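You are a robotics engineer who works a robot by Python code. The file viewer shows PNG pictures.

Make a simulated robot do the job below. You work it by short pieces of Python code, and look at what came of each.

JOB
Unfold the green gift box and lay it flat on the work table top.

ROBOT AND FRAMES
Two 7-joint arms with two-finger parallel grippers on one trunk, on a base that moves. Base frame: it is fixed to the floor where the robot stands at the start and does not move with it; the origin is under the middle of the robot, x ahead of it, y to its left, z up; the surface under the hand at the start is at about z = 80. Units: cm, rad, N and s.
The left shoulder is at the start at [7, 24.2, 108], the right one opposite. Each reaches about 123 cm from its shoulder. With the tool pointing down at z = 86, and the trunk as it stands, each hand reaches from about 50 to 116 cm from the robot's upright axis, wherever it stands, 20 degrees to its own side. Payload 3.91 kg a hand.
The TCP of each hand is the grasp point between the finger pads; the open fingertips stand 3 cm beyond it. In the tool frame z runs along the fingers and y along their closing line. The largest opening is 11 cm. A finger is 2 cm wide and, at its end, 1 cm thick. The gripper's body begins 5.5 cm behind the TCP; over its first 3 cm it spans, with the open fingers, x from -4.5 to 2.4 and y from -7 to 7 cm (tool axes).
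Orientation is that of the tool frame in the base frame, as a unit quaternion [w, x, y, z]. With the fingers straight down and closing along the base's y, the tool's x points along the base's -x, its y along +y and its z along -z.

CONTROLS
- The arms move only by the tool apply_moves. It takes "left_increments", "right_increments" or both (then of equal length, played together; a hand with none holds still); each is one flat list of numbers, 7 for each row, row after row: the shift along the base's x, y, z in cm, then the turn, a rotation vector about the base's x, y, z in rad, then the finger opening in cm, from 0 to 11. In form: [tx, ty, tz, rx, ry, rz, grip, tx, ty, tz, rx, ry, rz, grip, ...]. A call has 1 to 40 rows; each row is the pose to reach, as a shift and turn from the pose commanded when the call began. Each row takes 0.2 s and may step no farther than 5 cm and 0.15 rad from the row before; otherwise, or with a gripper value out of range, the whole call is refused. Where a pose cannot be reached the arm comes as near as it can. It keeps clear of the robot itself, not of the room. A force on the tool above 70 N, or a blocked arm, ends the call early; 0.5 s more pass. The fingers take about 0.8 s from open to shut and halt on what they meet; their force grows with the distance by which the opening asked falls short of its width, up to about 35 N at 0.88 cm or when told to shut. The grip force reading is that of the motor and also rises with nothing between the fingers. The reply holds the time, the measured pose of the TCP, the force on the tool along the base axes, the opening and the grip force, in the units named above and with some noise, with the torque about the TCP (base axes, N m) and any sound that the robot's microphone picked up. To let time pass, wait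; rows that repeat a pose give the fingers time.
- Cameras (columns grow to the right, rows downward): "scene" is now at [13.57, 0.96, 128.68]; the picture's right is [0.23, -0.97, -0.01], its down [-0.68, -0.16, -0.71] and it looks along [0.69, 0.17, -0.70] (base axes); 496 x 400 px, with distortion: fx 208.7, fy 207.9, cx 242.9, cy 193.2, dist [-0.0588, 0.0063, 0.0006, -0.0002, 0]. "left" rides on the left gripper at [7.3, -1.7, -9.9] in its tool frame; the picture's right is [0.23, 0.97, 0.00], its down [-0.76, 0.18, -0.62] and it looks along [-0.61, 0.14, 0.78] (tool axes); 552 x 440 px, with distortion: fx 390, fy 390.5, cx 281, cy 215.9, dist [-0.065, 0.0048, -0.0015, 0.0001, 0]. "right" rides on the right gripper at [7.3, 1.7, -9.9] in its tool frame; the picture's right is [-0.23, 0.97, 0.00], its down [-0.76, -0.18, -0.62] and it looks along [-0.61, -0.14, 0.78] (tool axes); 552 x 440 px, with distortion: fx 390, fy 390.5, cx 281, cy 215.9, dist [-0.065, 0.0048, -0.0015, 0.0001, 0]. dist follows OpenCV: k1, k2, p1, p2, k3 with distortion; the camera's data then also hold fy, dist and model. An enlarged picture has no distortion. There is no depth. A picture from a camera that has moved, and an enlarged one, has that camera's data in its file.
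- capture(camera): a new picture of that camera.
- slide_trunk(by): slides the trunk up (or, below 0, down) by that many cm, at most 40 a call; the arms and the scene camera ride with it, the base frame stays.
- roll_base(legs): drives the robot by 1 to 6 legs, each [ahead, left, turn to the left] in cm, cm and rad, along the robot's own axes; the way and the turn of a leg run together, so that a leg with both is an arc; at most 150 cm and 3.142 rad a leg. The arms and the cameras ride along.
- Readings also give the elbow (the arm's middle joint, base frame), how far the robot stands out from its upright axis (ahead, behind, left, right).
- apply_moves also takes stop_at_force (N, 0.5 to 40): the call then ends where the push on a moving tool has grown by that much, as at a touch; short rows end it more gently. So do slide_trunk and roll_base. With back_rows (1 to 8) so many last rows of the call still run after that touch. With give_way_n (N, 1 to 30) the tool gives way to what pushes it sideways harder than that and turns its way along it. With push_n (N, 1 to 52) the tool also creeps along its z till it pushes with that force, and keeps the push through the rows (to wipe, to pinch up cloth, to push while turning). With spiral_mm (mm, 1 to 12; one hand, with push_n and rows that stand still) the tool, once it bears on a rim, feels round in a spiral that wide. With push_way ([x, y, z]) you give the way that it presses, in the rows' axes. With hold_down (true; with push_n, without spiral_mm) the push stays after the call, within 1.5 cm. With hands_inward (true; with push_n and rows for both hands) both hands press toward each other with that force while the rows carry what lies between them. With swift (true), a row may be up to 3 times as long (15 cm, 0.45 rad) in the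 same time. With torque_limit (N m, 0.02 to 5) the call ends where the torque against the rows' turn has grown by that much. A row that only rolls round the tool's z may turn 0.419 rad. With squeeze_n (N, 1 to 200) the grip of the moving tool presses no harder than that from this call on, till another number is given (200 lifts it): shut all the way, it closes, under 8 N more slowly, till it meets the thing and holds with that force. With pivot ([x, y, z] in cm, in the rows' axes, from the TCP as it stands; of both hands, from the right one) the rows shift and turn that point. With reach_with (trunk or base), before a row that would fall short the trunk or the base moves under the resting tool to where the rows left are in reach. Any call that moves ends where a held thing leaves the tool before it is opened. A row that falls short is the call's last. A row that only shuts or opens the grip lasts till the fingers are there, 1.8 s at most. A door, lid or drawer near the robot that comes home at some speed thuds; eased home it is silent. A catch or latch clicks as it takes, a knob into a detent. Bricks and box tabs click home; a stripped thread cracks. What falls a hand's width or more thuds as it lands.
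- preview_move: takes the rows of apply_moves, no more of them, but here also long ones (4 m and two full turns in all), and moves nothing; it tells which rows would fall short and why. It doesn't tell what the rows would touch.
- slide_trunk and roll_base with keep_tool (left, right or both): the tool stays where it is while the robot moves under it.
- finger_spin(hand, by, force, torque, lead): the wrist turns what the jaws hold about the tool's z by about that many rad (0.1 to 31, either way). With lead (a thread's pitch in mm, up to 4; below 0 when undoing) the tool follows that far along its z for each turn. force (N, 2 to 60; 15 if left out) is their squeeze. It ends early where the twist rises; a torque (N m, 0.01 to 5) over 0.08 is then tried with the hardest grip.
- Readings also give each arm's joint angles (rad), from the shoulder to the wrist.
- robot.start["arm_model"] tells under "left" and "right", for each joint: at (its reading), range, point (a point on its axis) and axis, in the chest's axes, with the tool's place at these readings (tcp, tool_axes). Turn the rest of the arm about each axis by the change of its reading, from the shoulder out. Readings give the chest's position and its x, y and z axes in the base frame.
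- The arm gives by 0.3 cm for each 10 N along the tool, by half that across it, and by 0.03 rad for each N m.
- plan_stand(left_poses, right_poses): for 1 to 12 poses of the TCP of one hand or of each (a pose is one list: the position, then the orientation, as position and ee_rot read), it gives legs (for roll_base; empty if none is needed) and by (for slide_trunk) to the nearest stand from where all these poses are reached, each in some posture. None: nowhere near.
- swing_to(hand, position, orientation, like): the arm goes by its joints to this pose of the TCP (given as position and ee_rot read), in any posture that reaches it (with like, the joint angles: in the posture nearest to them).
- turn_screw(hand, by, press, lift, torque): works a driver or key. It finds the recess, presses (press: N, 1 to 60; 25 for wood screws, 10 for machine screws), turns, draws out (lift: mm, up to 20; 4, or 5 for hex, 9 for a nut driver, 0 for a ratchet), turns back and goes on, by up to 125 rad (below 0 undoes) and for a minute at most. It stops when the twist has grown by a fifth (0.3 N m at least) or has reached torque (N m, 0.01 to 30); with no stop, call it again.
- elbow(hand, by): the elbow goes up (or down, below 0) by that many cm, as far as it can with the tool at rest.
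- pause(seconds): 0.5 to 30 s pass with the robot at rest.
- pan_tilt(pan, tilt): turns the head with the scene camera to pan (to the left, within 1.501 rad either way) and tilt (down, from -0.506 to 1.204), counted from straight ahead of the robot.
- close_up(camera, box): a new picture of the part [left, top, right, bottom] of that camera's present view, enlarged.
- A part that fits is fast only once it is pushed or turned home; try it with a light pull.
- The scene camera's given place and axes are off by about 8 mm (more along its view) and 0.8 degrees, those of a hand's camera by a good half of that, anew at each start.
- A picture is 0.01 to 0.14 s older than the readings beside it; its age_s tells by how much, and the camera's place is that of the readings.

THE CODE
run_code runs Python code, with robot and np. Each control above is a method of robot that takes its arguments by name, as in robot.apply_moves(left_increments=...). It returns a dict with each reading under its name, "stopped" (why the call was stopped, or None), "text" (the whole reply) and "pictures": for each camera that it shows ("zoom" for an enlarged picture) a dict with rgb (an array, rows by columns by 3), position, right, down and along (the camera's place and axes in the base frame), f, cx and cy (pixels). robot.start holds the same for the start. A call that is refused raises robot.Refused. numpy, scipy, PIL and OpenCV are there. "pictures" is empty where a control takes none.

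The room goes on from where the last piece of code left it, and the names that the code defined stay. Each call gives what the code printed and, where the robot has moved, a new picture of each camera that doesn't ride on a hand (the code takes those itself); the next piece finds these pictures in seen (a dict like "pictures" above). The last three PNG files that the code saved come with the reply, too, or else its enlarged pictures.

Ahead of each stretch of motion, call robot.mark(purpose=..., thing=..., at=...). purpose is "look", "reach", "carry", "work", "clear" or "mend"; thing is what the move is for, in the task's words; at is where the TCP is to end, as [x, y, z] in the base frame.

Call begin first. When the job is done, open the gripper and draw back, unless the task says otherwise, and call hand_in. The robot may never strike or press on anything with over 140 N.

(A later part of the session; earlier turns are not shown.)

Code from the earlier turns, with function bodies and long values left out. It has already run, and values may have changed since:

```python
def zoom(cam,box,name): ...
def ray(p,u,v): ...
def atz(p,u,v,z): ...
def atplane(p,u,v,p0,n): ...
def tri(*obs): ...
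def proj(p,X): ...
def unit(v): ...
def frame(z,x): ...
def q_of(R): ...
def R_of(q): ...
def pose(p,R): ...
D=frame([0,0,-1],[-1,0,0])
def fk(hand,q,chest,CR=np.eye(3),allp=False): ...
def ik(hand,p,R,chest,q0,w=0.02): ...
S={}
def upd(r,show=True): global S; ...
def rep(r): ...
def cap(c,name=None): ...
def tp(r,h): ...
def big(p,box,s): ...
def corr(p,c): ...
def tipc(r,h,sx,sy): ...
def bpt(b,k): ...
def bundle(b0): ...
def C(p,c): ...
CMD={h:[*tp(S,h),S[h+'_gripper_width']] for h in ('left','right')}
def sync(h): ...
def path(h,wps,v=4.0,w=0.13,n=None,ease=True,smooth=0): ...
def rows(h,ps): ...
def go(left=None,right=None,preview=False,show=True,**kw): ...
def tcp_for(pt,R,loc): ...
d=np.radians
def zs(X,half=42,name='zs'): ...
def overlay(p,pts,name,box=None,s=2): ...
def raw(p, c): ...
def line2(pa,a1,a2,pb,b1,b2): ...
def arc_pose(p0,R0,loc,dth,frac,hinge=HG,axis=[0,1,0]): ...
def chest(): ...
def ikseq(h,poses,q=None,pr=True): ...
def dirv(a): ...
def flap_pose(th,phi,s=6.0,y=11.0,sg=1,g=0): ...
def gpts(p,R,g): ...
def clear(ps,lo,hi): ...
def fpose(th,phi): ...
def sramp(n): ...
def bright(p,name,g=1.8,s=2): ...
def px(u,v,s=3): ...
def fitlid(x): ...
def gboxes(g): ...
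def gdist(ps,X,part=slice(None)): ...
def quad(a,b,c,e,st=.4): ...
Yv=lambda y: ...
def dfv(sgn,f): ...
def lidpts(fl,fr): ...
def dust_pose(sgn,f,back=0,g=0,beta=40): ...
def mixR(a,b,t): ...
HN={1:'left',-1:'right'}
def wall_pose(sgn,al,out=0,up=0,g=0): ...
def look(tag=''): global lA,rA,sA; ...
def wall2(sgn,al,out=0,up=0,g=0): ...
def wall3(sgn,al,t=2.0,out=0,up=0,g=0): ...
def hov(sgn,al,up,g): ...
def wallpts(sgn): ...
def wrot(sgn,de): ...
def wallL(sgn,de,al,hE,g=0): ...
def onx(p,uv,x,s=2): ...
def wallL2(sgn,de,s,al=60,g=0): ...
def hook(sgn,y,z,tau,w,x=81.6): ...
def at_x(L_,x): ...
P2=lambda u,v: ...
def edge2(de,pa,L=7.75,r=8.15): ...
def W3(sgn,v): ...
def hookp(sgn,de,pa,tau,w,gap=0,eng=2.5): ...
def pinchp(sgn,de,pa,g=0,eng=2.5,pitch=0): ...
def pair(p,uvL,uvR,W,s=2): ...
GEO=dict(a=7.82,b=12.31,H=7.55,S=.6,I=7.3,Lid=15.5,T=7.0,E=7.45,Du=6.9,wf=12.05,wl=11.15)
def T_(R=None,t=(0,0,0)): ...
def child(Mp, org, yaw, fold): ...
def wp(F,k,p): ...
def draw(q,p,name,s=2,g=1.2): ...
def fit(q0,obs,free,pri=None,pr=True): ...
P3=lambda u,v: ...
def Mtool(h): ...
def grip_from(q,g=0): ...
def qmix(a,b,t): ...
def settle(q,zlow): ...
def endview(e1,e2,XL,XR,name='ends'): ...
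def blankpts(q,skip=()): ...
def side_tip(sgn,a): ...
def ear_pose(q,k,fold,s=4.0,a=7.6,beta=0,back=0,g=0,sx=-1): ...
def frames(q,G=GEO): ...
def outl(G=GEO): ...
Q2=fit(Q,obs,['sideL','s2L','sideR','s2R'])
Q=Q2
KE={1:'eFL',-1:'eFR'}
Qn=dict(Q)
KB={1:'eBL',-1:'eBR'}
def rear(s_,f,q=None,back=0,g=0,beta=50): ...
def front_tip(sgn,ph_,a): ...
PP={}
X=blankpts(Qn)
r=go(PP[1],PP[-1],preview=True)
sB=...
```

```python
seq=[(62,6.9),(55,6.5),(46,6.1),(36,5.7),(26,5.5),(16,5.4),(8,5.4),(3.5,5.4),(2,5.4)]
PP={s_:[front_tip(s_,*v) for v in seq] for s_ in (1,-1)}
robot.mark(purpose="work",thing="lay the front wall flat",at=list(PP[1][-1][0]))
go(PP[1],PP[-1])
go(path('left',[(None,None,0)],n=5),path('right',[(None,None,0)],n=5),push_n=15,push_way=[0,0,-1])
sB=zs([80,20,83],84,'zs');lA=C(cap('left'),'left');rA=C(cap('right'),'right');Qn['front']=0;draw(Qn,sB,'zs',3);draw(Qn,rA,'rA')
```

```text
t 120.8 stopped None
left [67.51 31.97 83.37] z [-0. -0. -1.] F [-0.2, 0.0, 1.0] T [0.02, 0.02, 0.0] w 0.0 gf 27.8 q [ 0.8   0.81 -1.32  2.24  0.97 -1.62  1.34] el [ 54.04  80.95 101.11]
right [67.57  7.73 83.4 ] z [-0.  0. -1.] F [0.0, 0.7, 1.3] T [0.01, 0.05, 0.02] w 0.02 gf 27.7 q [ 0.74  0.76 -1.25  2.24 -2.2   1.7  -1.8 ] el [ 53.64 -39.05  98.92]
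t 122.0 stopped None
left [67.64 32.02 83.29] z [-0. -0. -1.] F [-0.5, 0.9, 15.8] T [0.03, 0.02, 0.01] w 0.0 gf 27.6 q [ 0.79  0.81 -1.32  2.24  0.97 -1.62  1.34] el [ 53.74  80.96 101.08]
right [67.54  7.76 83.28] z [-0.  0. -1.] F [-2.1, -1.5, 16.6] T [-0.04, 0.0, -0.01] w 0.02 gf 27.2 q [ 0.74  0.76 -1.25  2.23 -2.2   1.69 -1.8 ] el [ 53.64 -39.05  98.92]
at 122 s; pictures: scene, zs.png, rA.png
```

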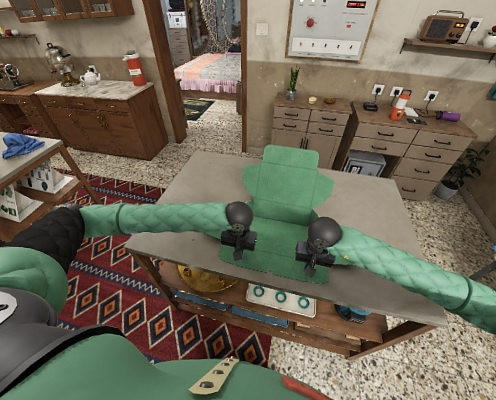

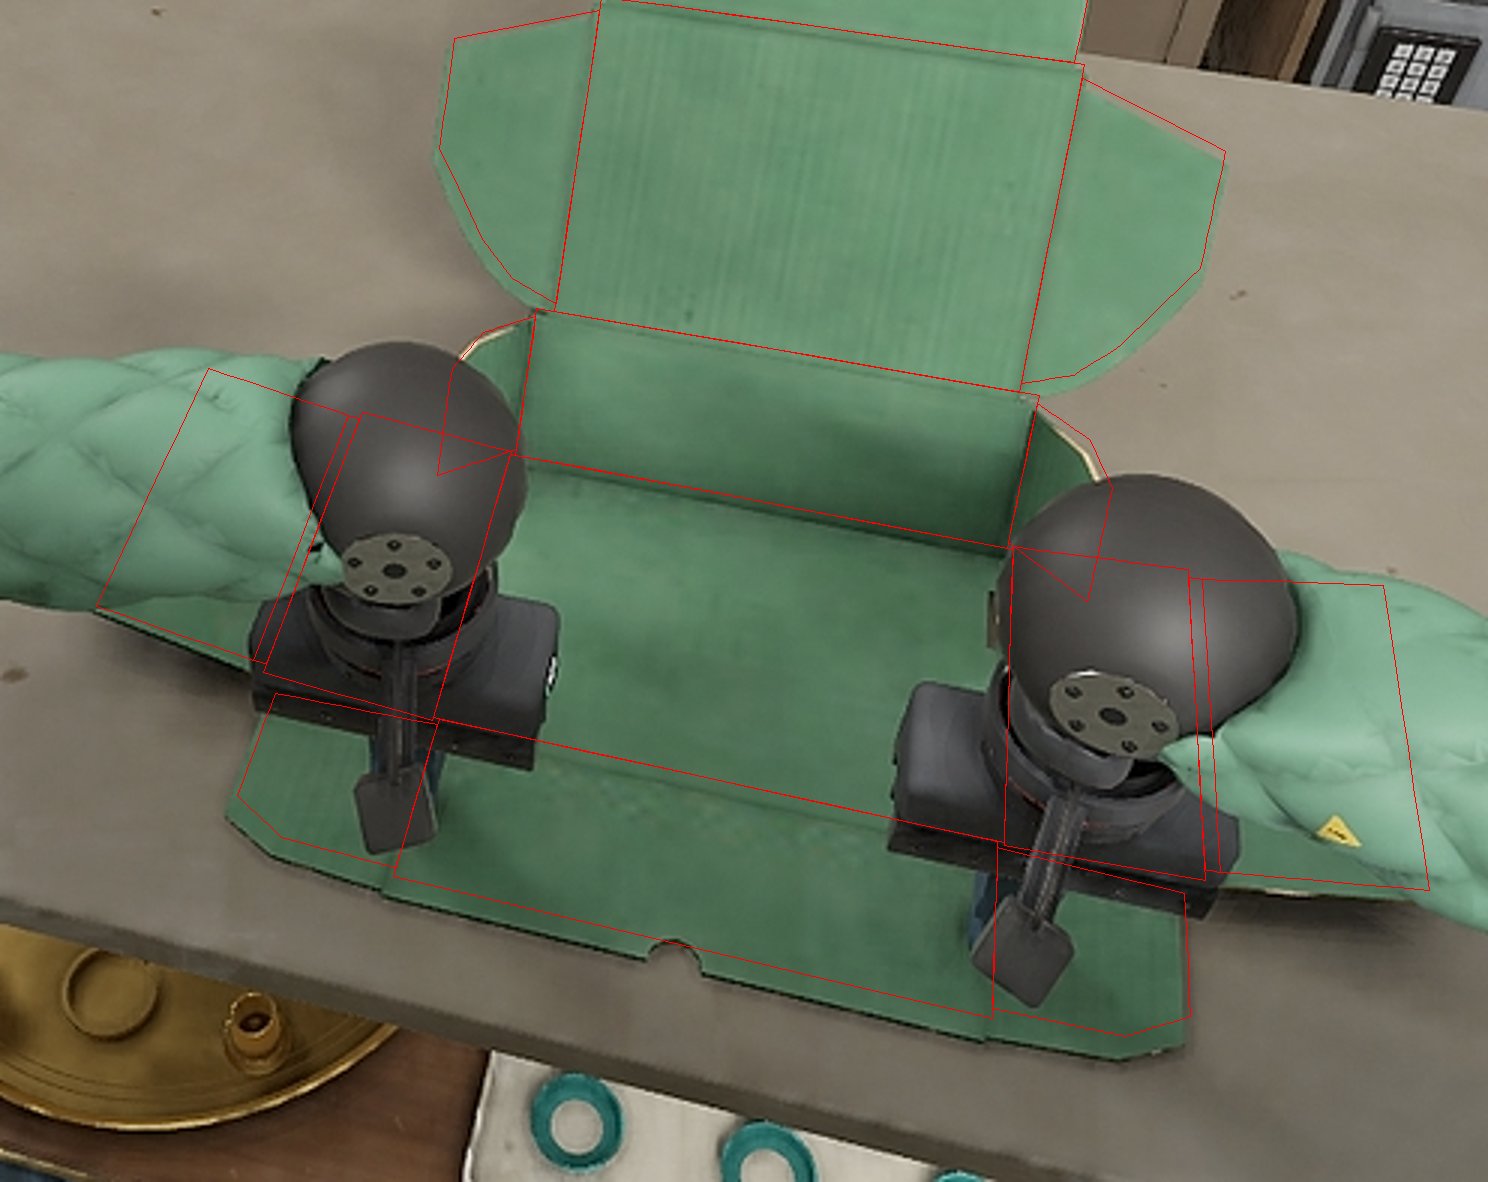

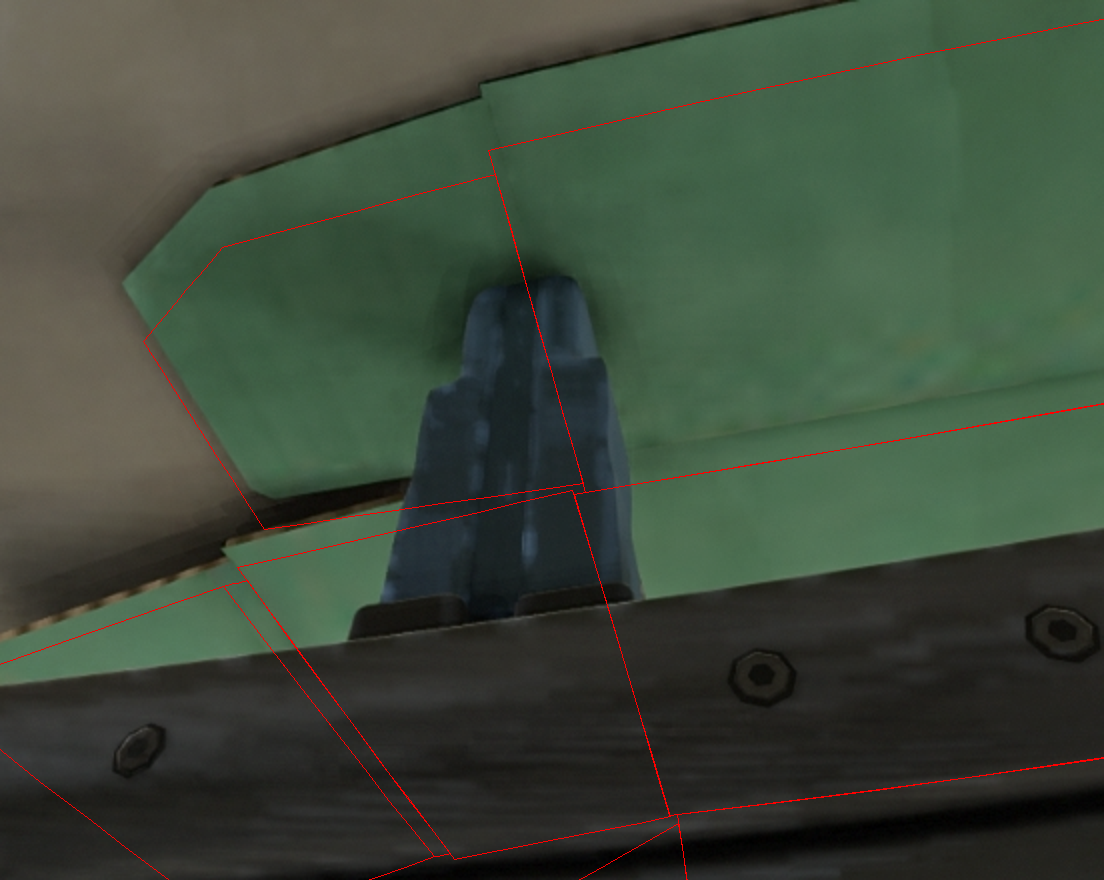

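```python
Q=dict(Qn);Q.update(x=78.95,y=20.05,front=6,back=55)
def rear_tip(sgn,bk,f,s=4.4,a=4.3,gap=0):
    q=dict(Q);k=KB[sgn];q['back']=bk;q[k]=f;M=frames(q)[k];sg={'eBL':-1,'eBR':1}[k]
    c=M[:3,3]+s*M[:3,0]+a*sg*M[:3,1]+(.14+gap)*M[:3,2]
    return [c+[-.85,-.85*sgn,3],D,0]
PP={}
for s_ in (1,-1):
    p=CMD[HN[s_]][0];st_=rear_tip(s_,55,69,gap=1.2)
    PP[s_]=path(HN[s_],[(p+[1,0,4],D,0),(np.array([76,20+s_*11,89.5]),D,0),st_],n=7,smooth=1)
X=blankpts(Q);print(gdist(PP[1],X),gdist(PP[-1],X),PP[1][-1][0])
robot.mark(purpose="reach",thing="the back wall's two ears",at=list(PP[1][-1][0]))
go(PP[1],PP[-1])
for h in CMD: print(h,np.array(S[h+'_position'])-CMD[h][0]);sync(h)
sB=zs([80,20,83],84,'zs');lA=C(cap('left'),'left');rA=C(cap('right'),'right');draw(Q,sB,'zs',3);draw(Q,lA,'lA');draw(Q,rA,'rA')
```

```text
[1.4, 3.5, 5.3, 5.0, 2.8, 1.8, 1.1] [1.4, 3.5, 5.2, 5.1, 2.8, 1.8, 1.2] [84.65 31.57 89.29]
t 124.5 stopped None
left [84.56 31.54 88.71] z [-0.01 -0.   -1.  ] F [-0.3, -0.3, -0.2] T [0.02, -0.03, -0.04] w 0.0 gf 27.5 q [ 0.95  0.7  -1.22  1.95  1.12 -1.66  1.14] el [ 60.75  76.23 104.35]
right [84.67  8.52 88.94] z [-0.  0. -1.] F [-0.3, 0.0, 0.0] T [0.01, 0.0, 0.02] w 0.02 gf 27.4 q [ 0.92  0.65 -1.17  1.94 -2.05  1.72 -2.  ] el [ 61.31 -34.2  102.6 ]
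left [-0.09 -0.03 -0.58]
right [ 0.06  0.01 -0.35]
at 125 s; pictures: scene, zs.png, lA.png, rA.png
```

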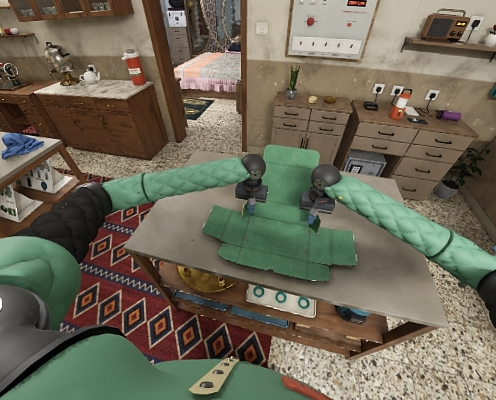

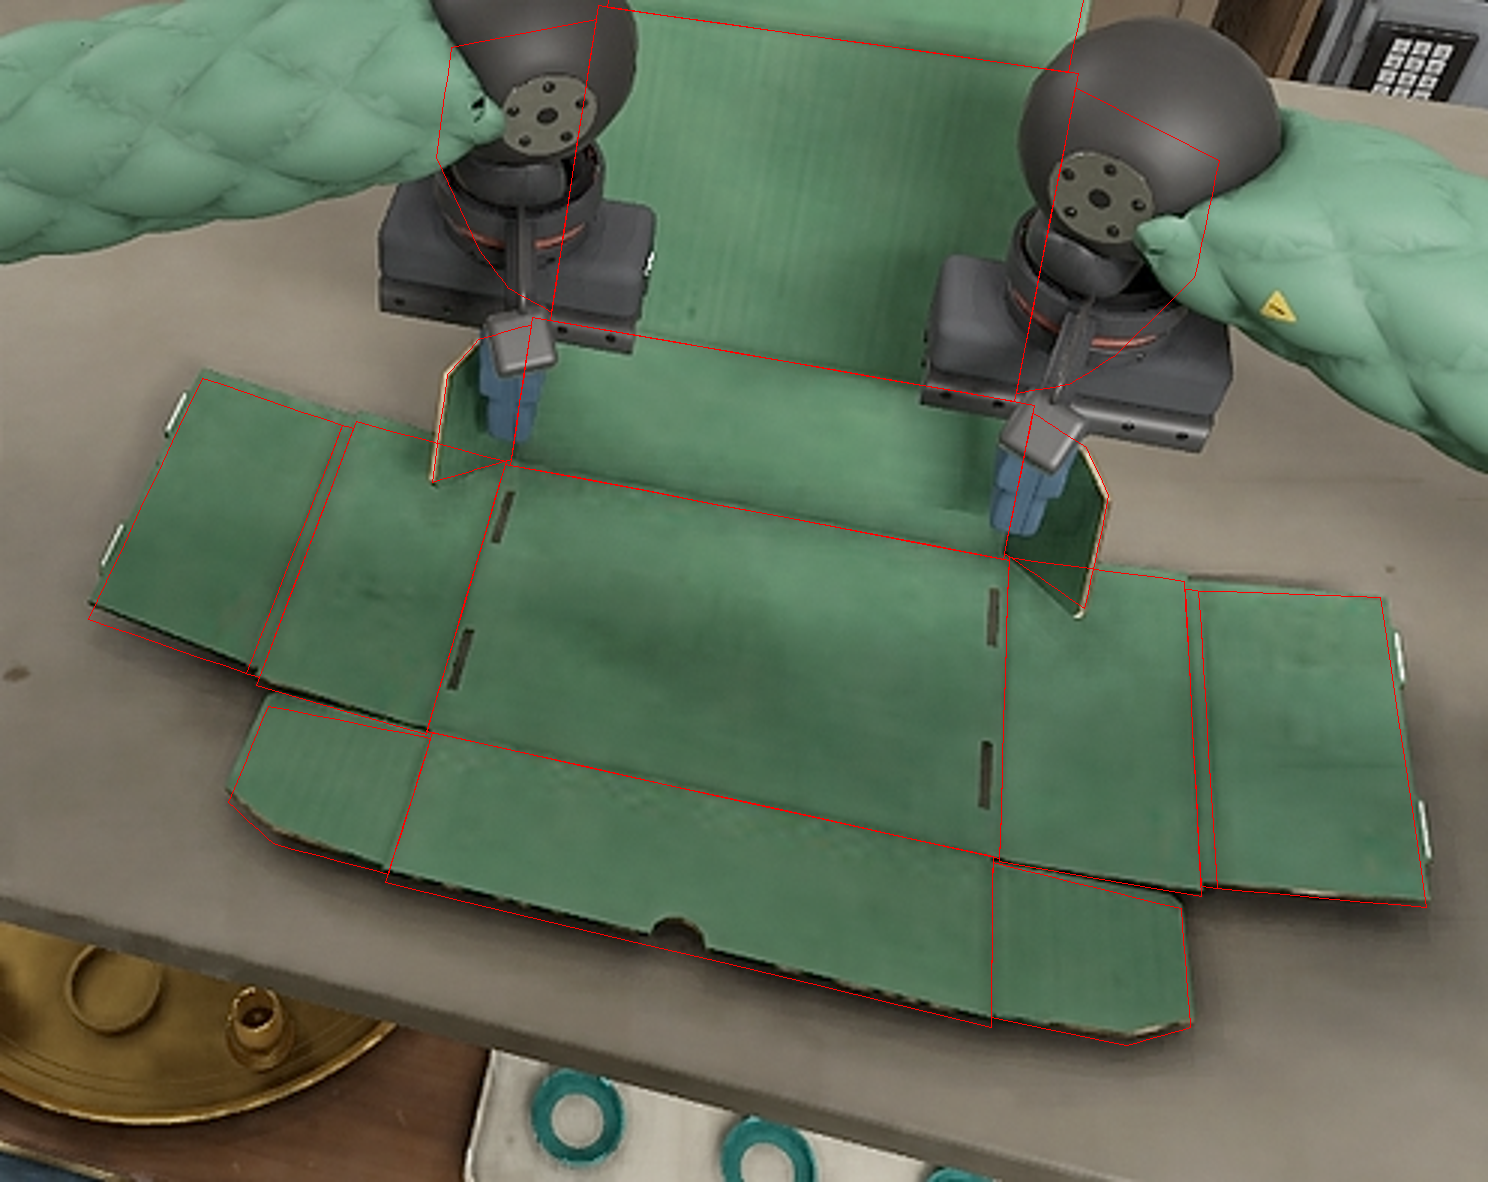

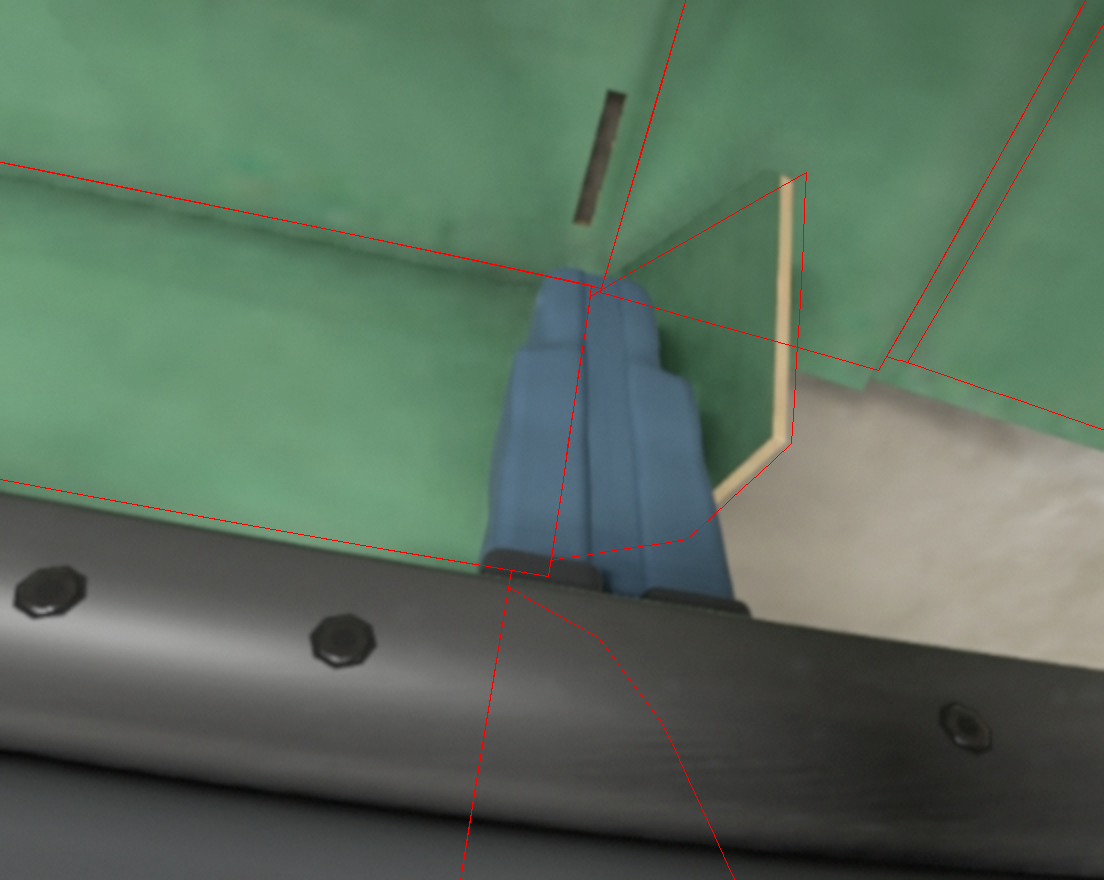

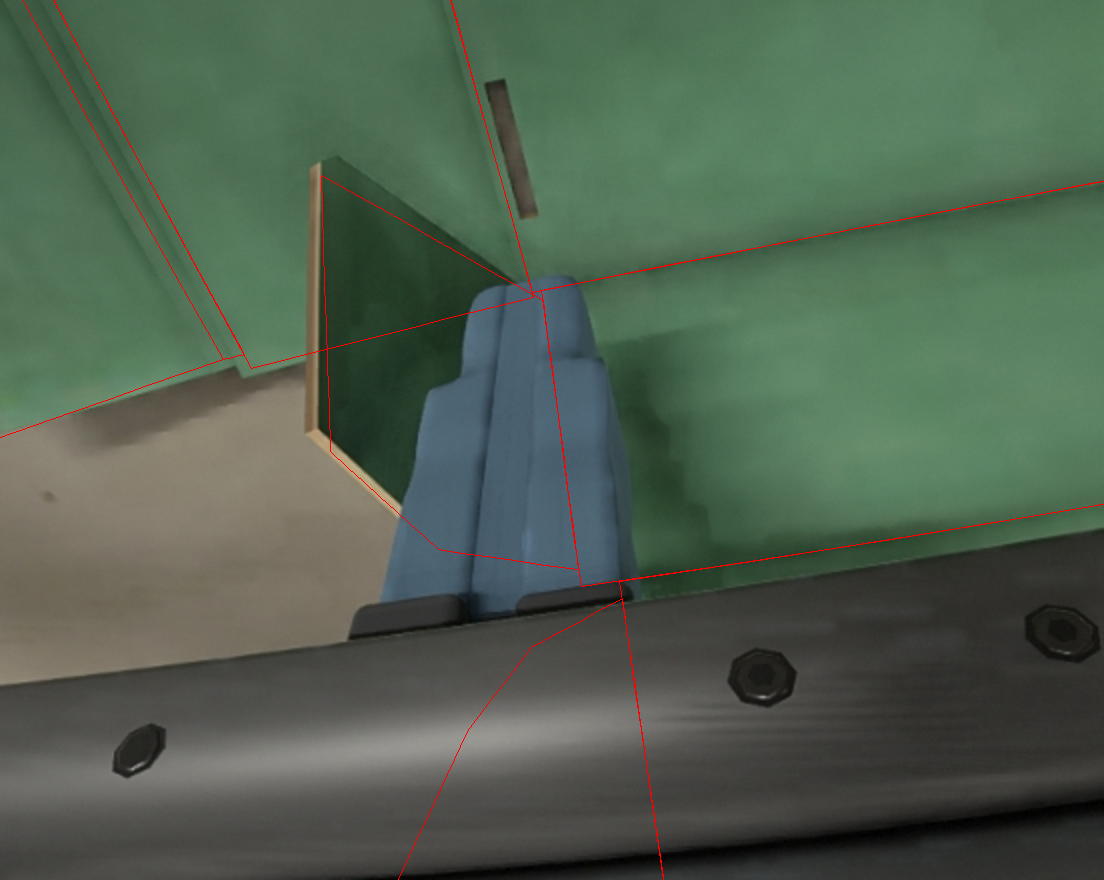

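```python
seq=[(55,69),(55,60),(53,50),(49,41),(44,33),(38,26),(32,20),(26,15),(20,11),(14,7),(9,4.5),(5,3),(3,2)]
PP={s_:[rear_tip(s_,bk,f,s=4.4+.6*i/12,a=4.3+.5*i/12) for i,(bk,f) in enumerate(seq)] for s_ in (1,-1)}
print(PP[1][-1][0])
robot.mark(purpose="work",thing="lay the rear ears, back wall and lid flat",at=list(PP[1][-1][0]))
go(PP[1],PP[-1])
sB=zs([88,20,82],88,'zs');bright(sB,'zs',1.3,3);lA=C(cap('left'),'left');rA=C(cap('right'),'right');bright(lA,'lA',1.4);bright(rA,'rA',1.4)
```

```text
[90.72 36.22 83.71]
t 127.7 stopped None
left [90.79 36.28 83.71] z [ 0.    0.01 -1.  ] F [-0.2, -0.5, 0.0] T [0.01, 0.02, -0.06] w 0.0 gf 27.5 q [ 0.94  0.7  -1.23  1.77  1.1  -1.57  0.98] el [ 60.33  76.62 104.1 ]
right [90.57  3.98 83.54] z [ 0. -0. -1.] F [-0.8, 1.5, -0.5] T [0.01, 0.03, -0.02] w 0.02 gf 27.2 q [ 0.9   0.67 -1.18  1.78 -2.09  1.62 -2.15] el [ 60.7  -35.42 102.09]
at 128 s; pictures: scene, zs.png, lA.png, rA.png
```

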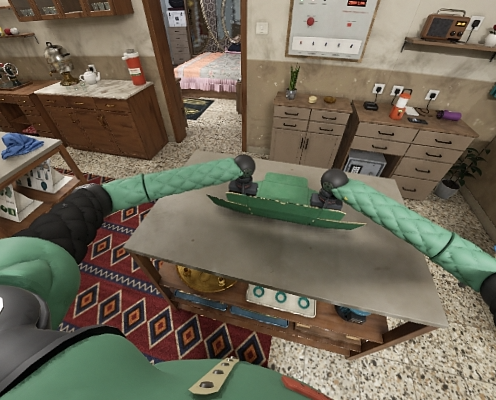

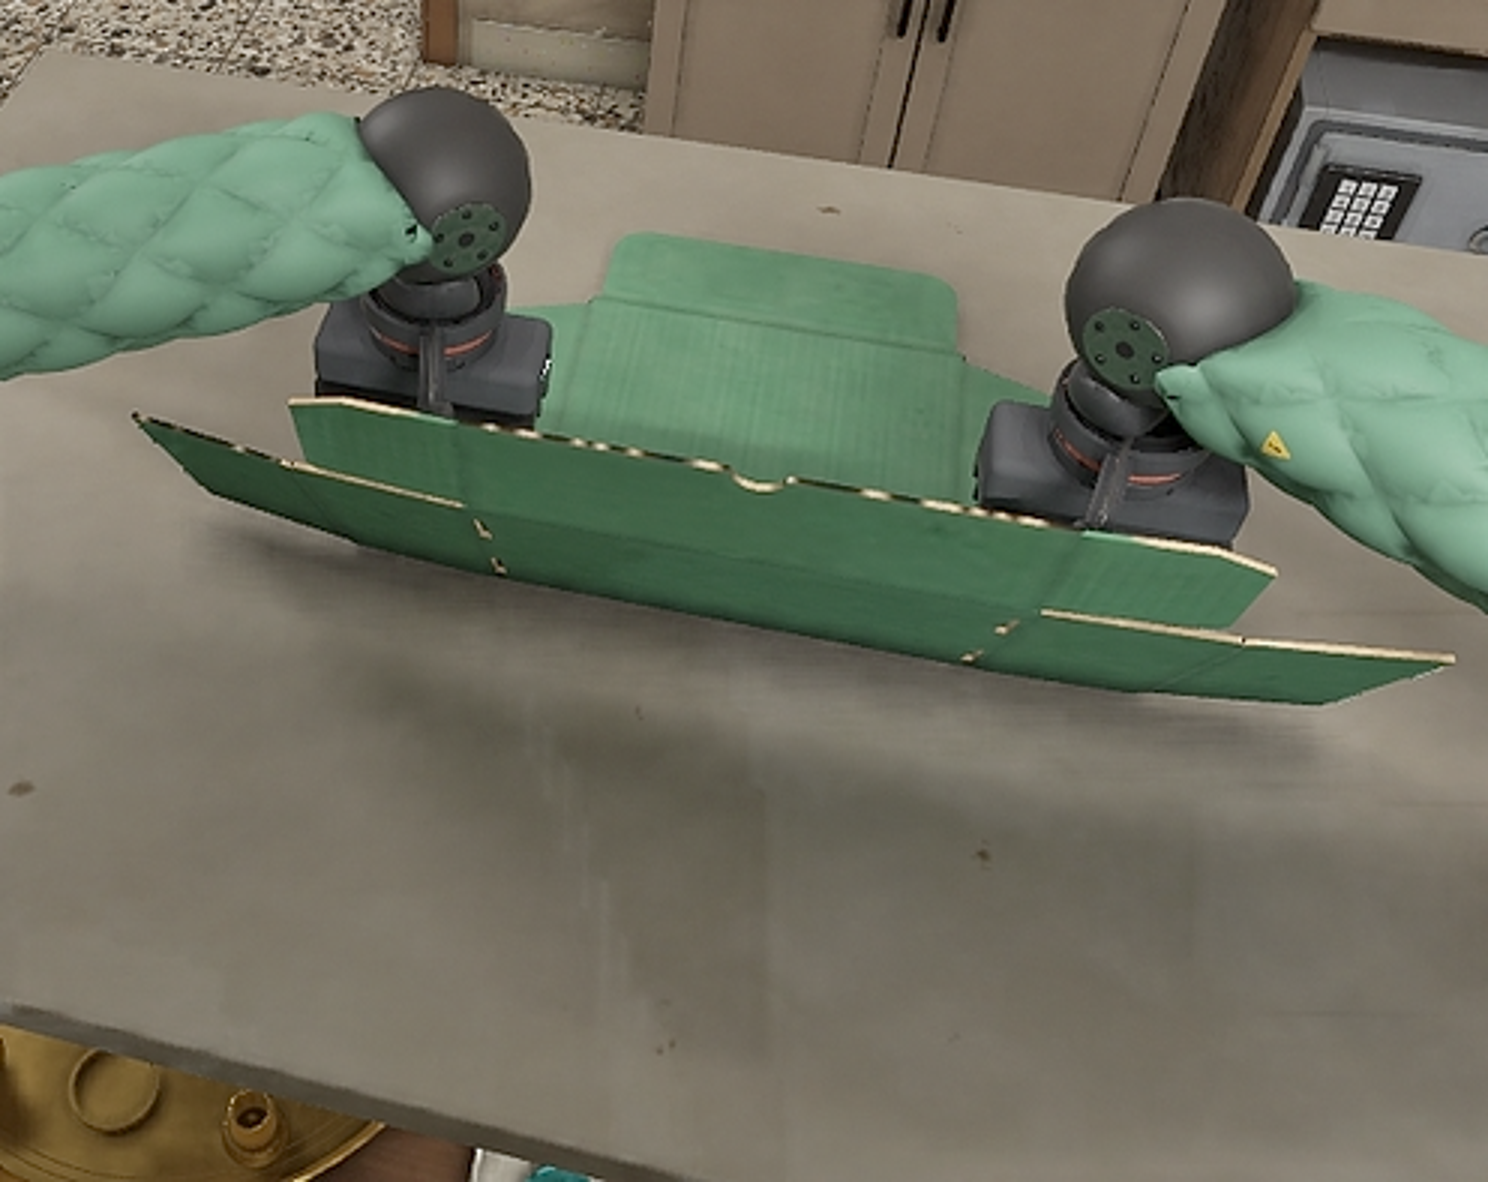

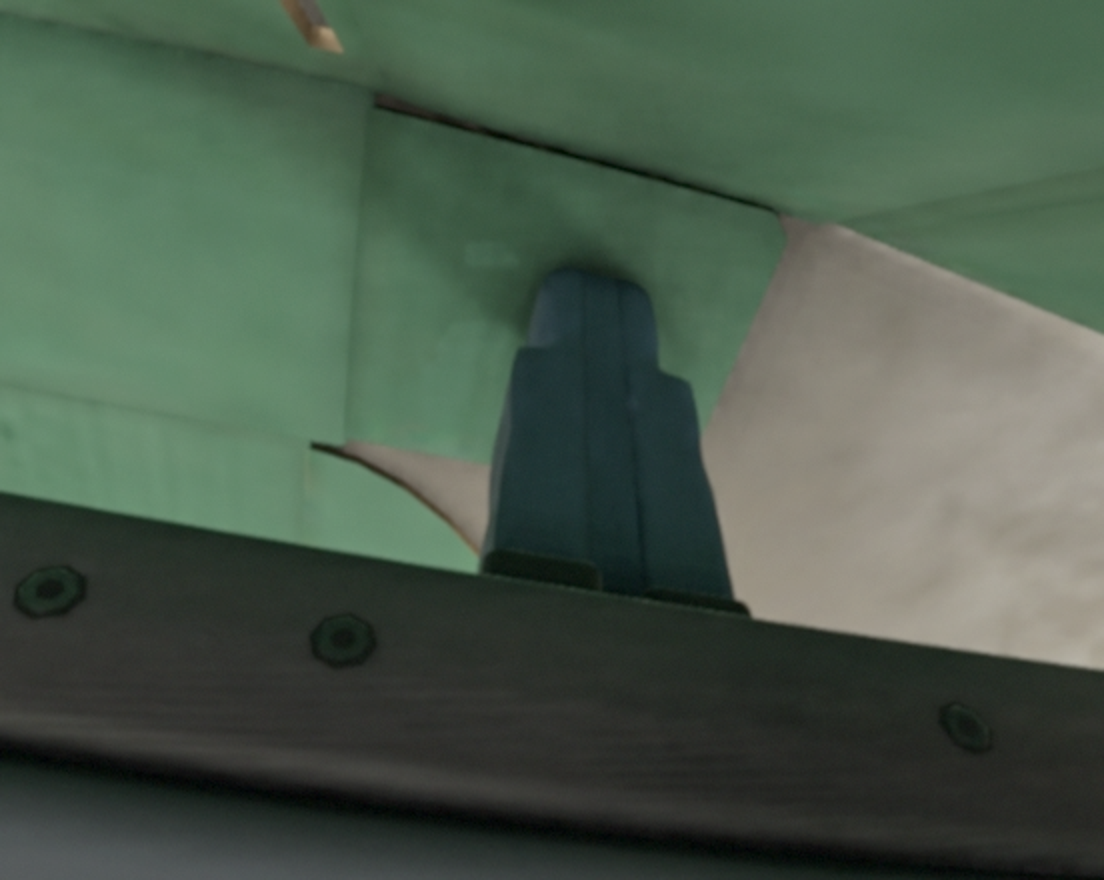

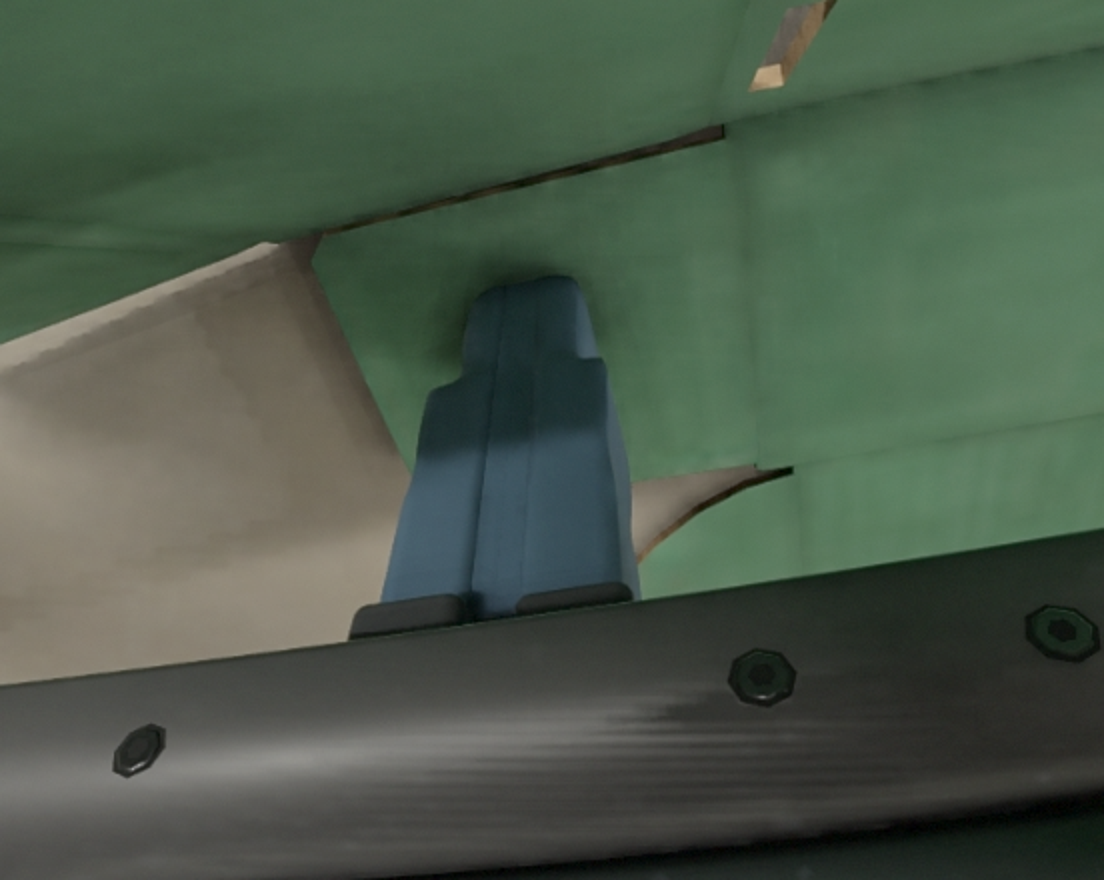

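```python
robot.mark(purpose="work",thing="press the rear ears flat and hold the blank",at=list(CMD['left'][0]-[0,0,.4]))
go(path('left',[(None,None,0)],n=5),path('right',[(None,None,0)],n=5),push_n=15,push_way=[0,0,-1],hold_down=True)
sB=zs([88,20,82],88,'zs');lA=C(cap('left'),'left');rA=C(cap('right'),'right');bright(sB,'zs',1.3,3);bright(lA,'lA',1.4);bright(rA,'rA',1.4)
```

```text
t 128.9 stopped None
left [90.76 36.34 83.38] z [ 0.    0.01 -1.  ] F [-1.0, 0.5, 14.9] T [0.01, 0.1, 0.02] w 0.0 gf 27.3 q [ 0.94  0.7  -1.23  1.76  1.09 -1.56  0.97] el [ 60.41  76.59 103.64]
right [90.52  3.95 83.34] z [ 0.01 -0.   -1.  ] F [-2.5, -1.3, 16.3] T [0.0, 0.1, 0.02] w 0.02 gf 27.4 q [ 0.9   0.67 -1.18  1.77 -2.09  1.62 -2.15] el [ 60.64 -35.18 102.23]
at 129 s; pictures: scene, zs.png, lA.png, rA.png
```

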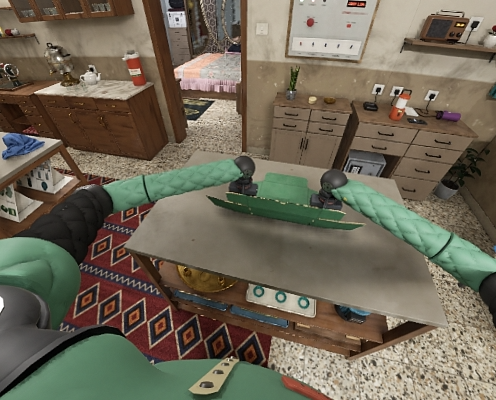

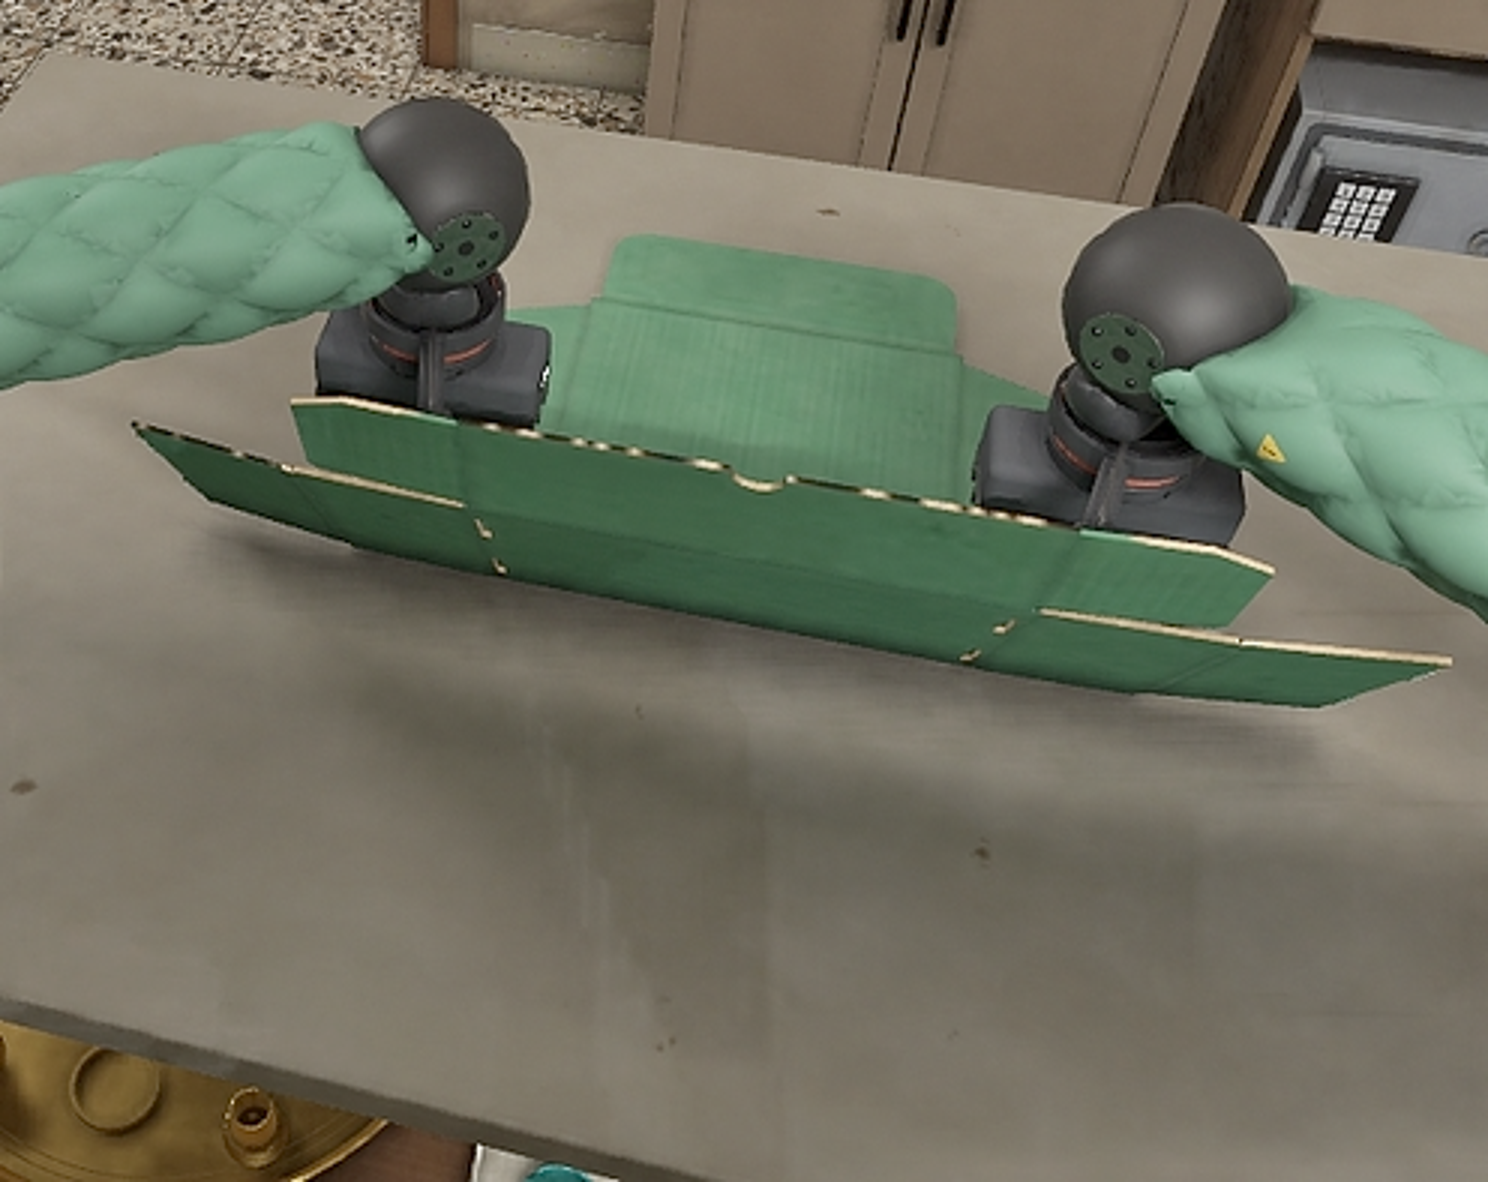

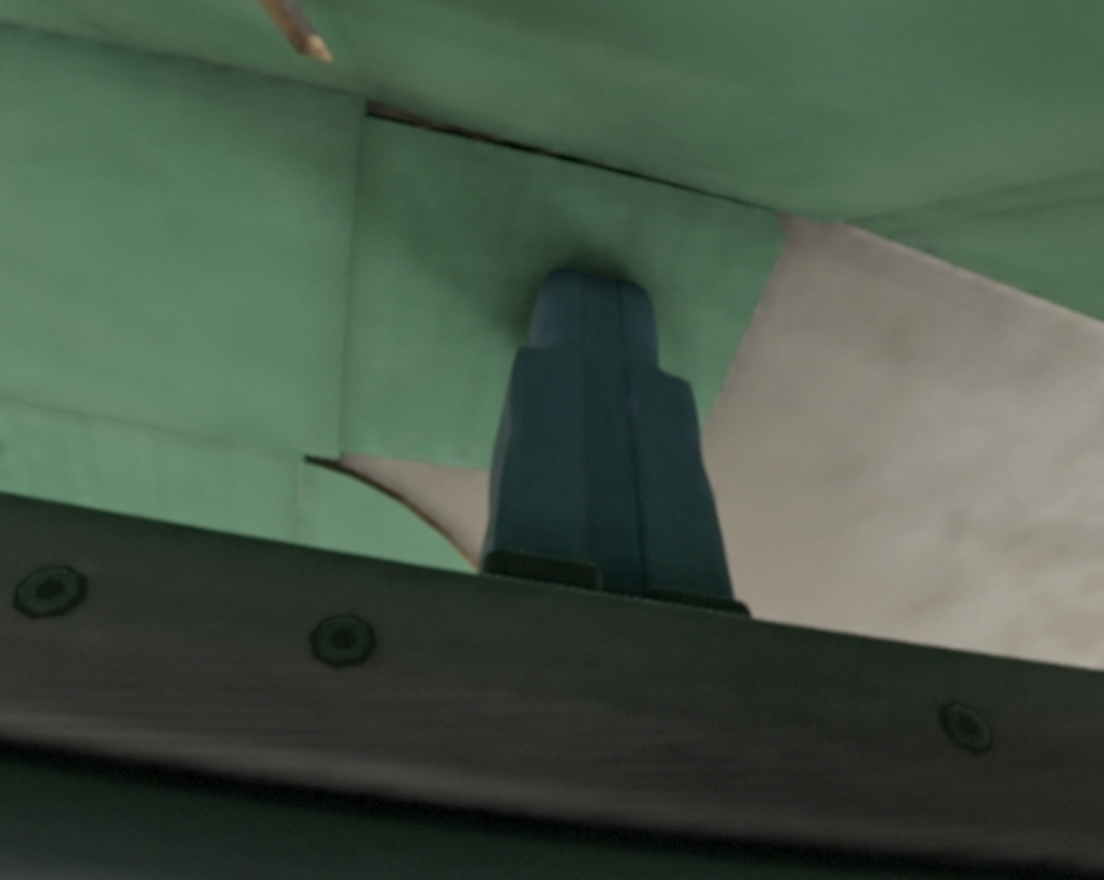

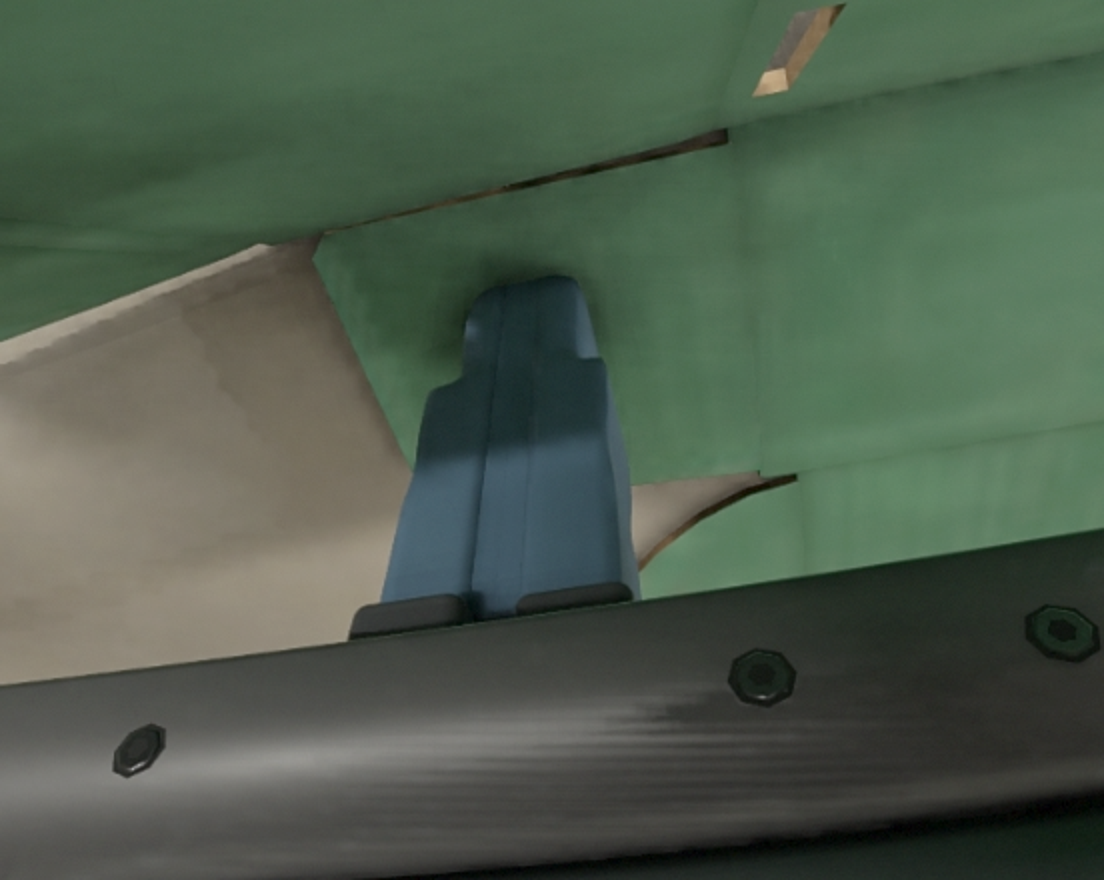

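```python
import inspect
print(Q)
print({k:v for k,v in S.items() if k not in ('pictures','text')})
p=cap('scene','s_now.png')
```

```text
{'x': 78.95, 'y': 20.05, 'z': 80.14, 'rx': 0, 'ry': 0, 'rz': -0.09083575394539539, 'front': 6, 'back': 55, 'lid': -1.6171469351217993, 'tuck': np.float64(4.202368392143811), 'dustL': np.float64(-2.3108944063191332), 'dustR': np.float64(-5.869863577954858), 'sideL': 6.642470129486702, 's1L': 0, 's2L': 5.967441537982212, 'sideR': 5.4081426381262325, 's1R': 0, 's2R': 9.787681122028218, 'eFL': 0, 'eFR': 0, 'eBL': 69.62295477553671, 'eBR': 68.82892211065625}
{'stopped': None, 't': 128.9, 'left_position': [90.76, 36.34, 83.38], 'left_ee_rot': [0.001, 0.001, 1.0, 0.003], 'left_force': [-1.0, 0.5, 14.9], 'left_mean force': [0.63, 0.15, 10.19], 'left_still pressing with': 15, 'left_torque': [0.01, 0.1, 0.02], 'left_gripper_width': 0.0, 'left_finger_force': 27.3, 'left_joint angles': [0.937, 0.702, -1.234, 1.763, 1.093, -1.562, 0.974], 'left_elbow': [60.41, 76.59, 103.64], 'right_position': [90.52, 3.95, 83.34], 'right_ee_rot': [0.003, -0.001, 1.0, -0.002], 'right_force': [-2.5, -1.3, 16.3], 'right_mean force': [-0.09, -0.53, 11.24], 'right_still pressing with': 15, 'right_torque': [0.0, 0.1, 0.02], 'right_gripper_width': 0.02, 'right_finger_force': 27.4, 'right_joint angles': [0.902, 0.67, -1.183, 1.77, -2.093, 1.618, -2.152], 'right_elbow': [60.64, -35.18, 102.23], "left joints allow a turn about the tool's z of": [4.014, -2.443], "right joints allow a turn about the tool's z of": [5.585, -0.873], 'trunk travel left (down, up)': [-73.1, 20.9], 'robot x, y, heading': [17.73, 19.77, 0.003], 'stands out': [78.7, 27.1, 64.8, 65.5], 'chest position': [17.11, 18.78, 128.68], 'chest axes': [[1.0, 0.0033, 0.003], [-0.0033, 0.9999, 0.0096], [-0.003,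 -0.0097, 0.9999]], 'head pan, tilt': [0.234, 0.78]}
at 129 s; pictures: s_now.png.png
```

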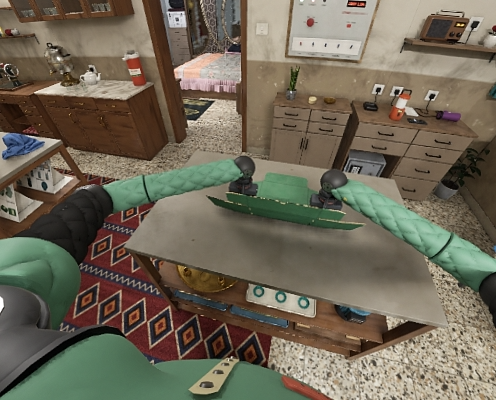

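```python
sC=zs(np.array([82,20,90.]),92,'sC')
Q2=dict(Q);th=55
Q2.update(ry=th,eBL=0,eBR=0,front=10,back=th)
a=GEO['a']
Q2['x']=86.8-a*np.cos(d(th));Q2['z']=80.14+a*np.sin(d(th))
draw(Q2,sC,'ov',2)
lA=C(cap('left','lA'),'left');rA=C(cap('right','rA'),'right')
print(sC['rgb'].shape)
```

```text
(394, 496, 3)
at 129 s; pictures: ov.png, lA.png, rA.png
```

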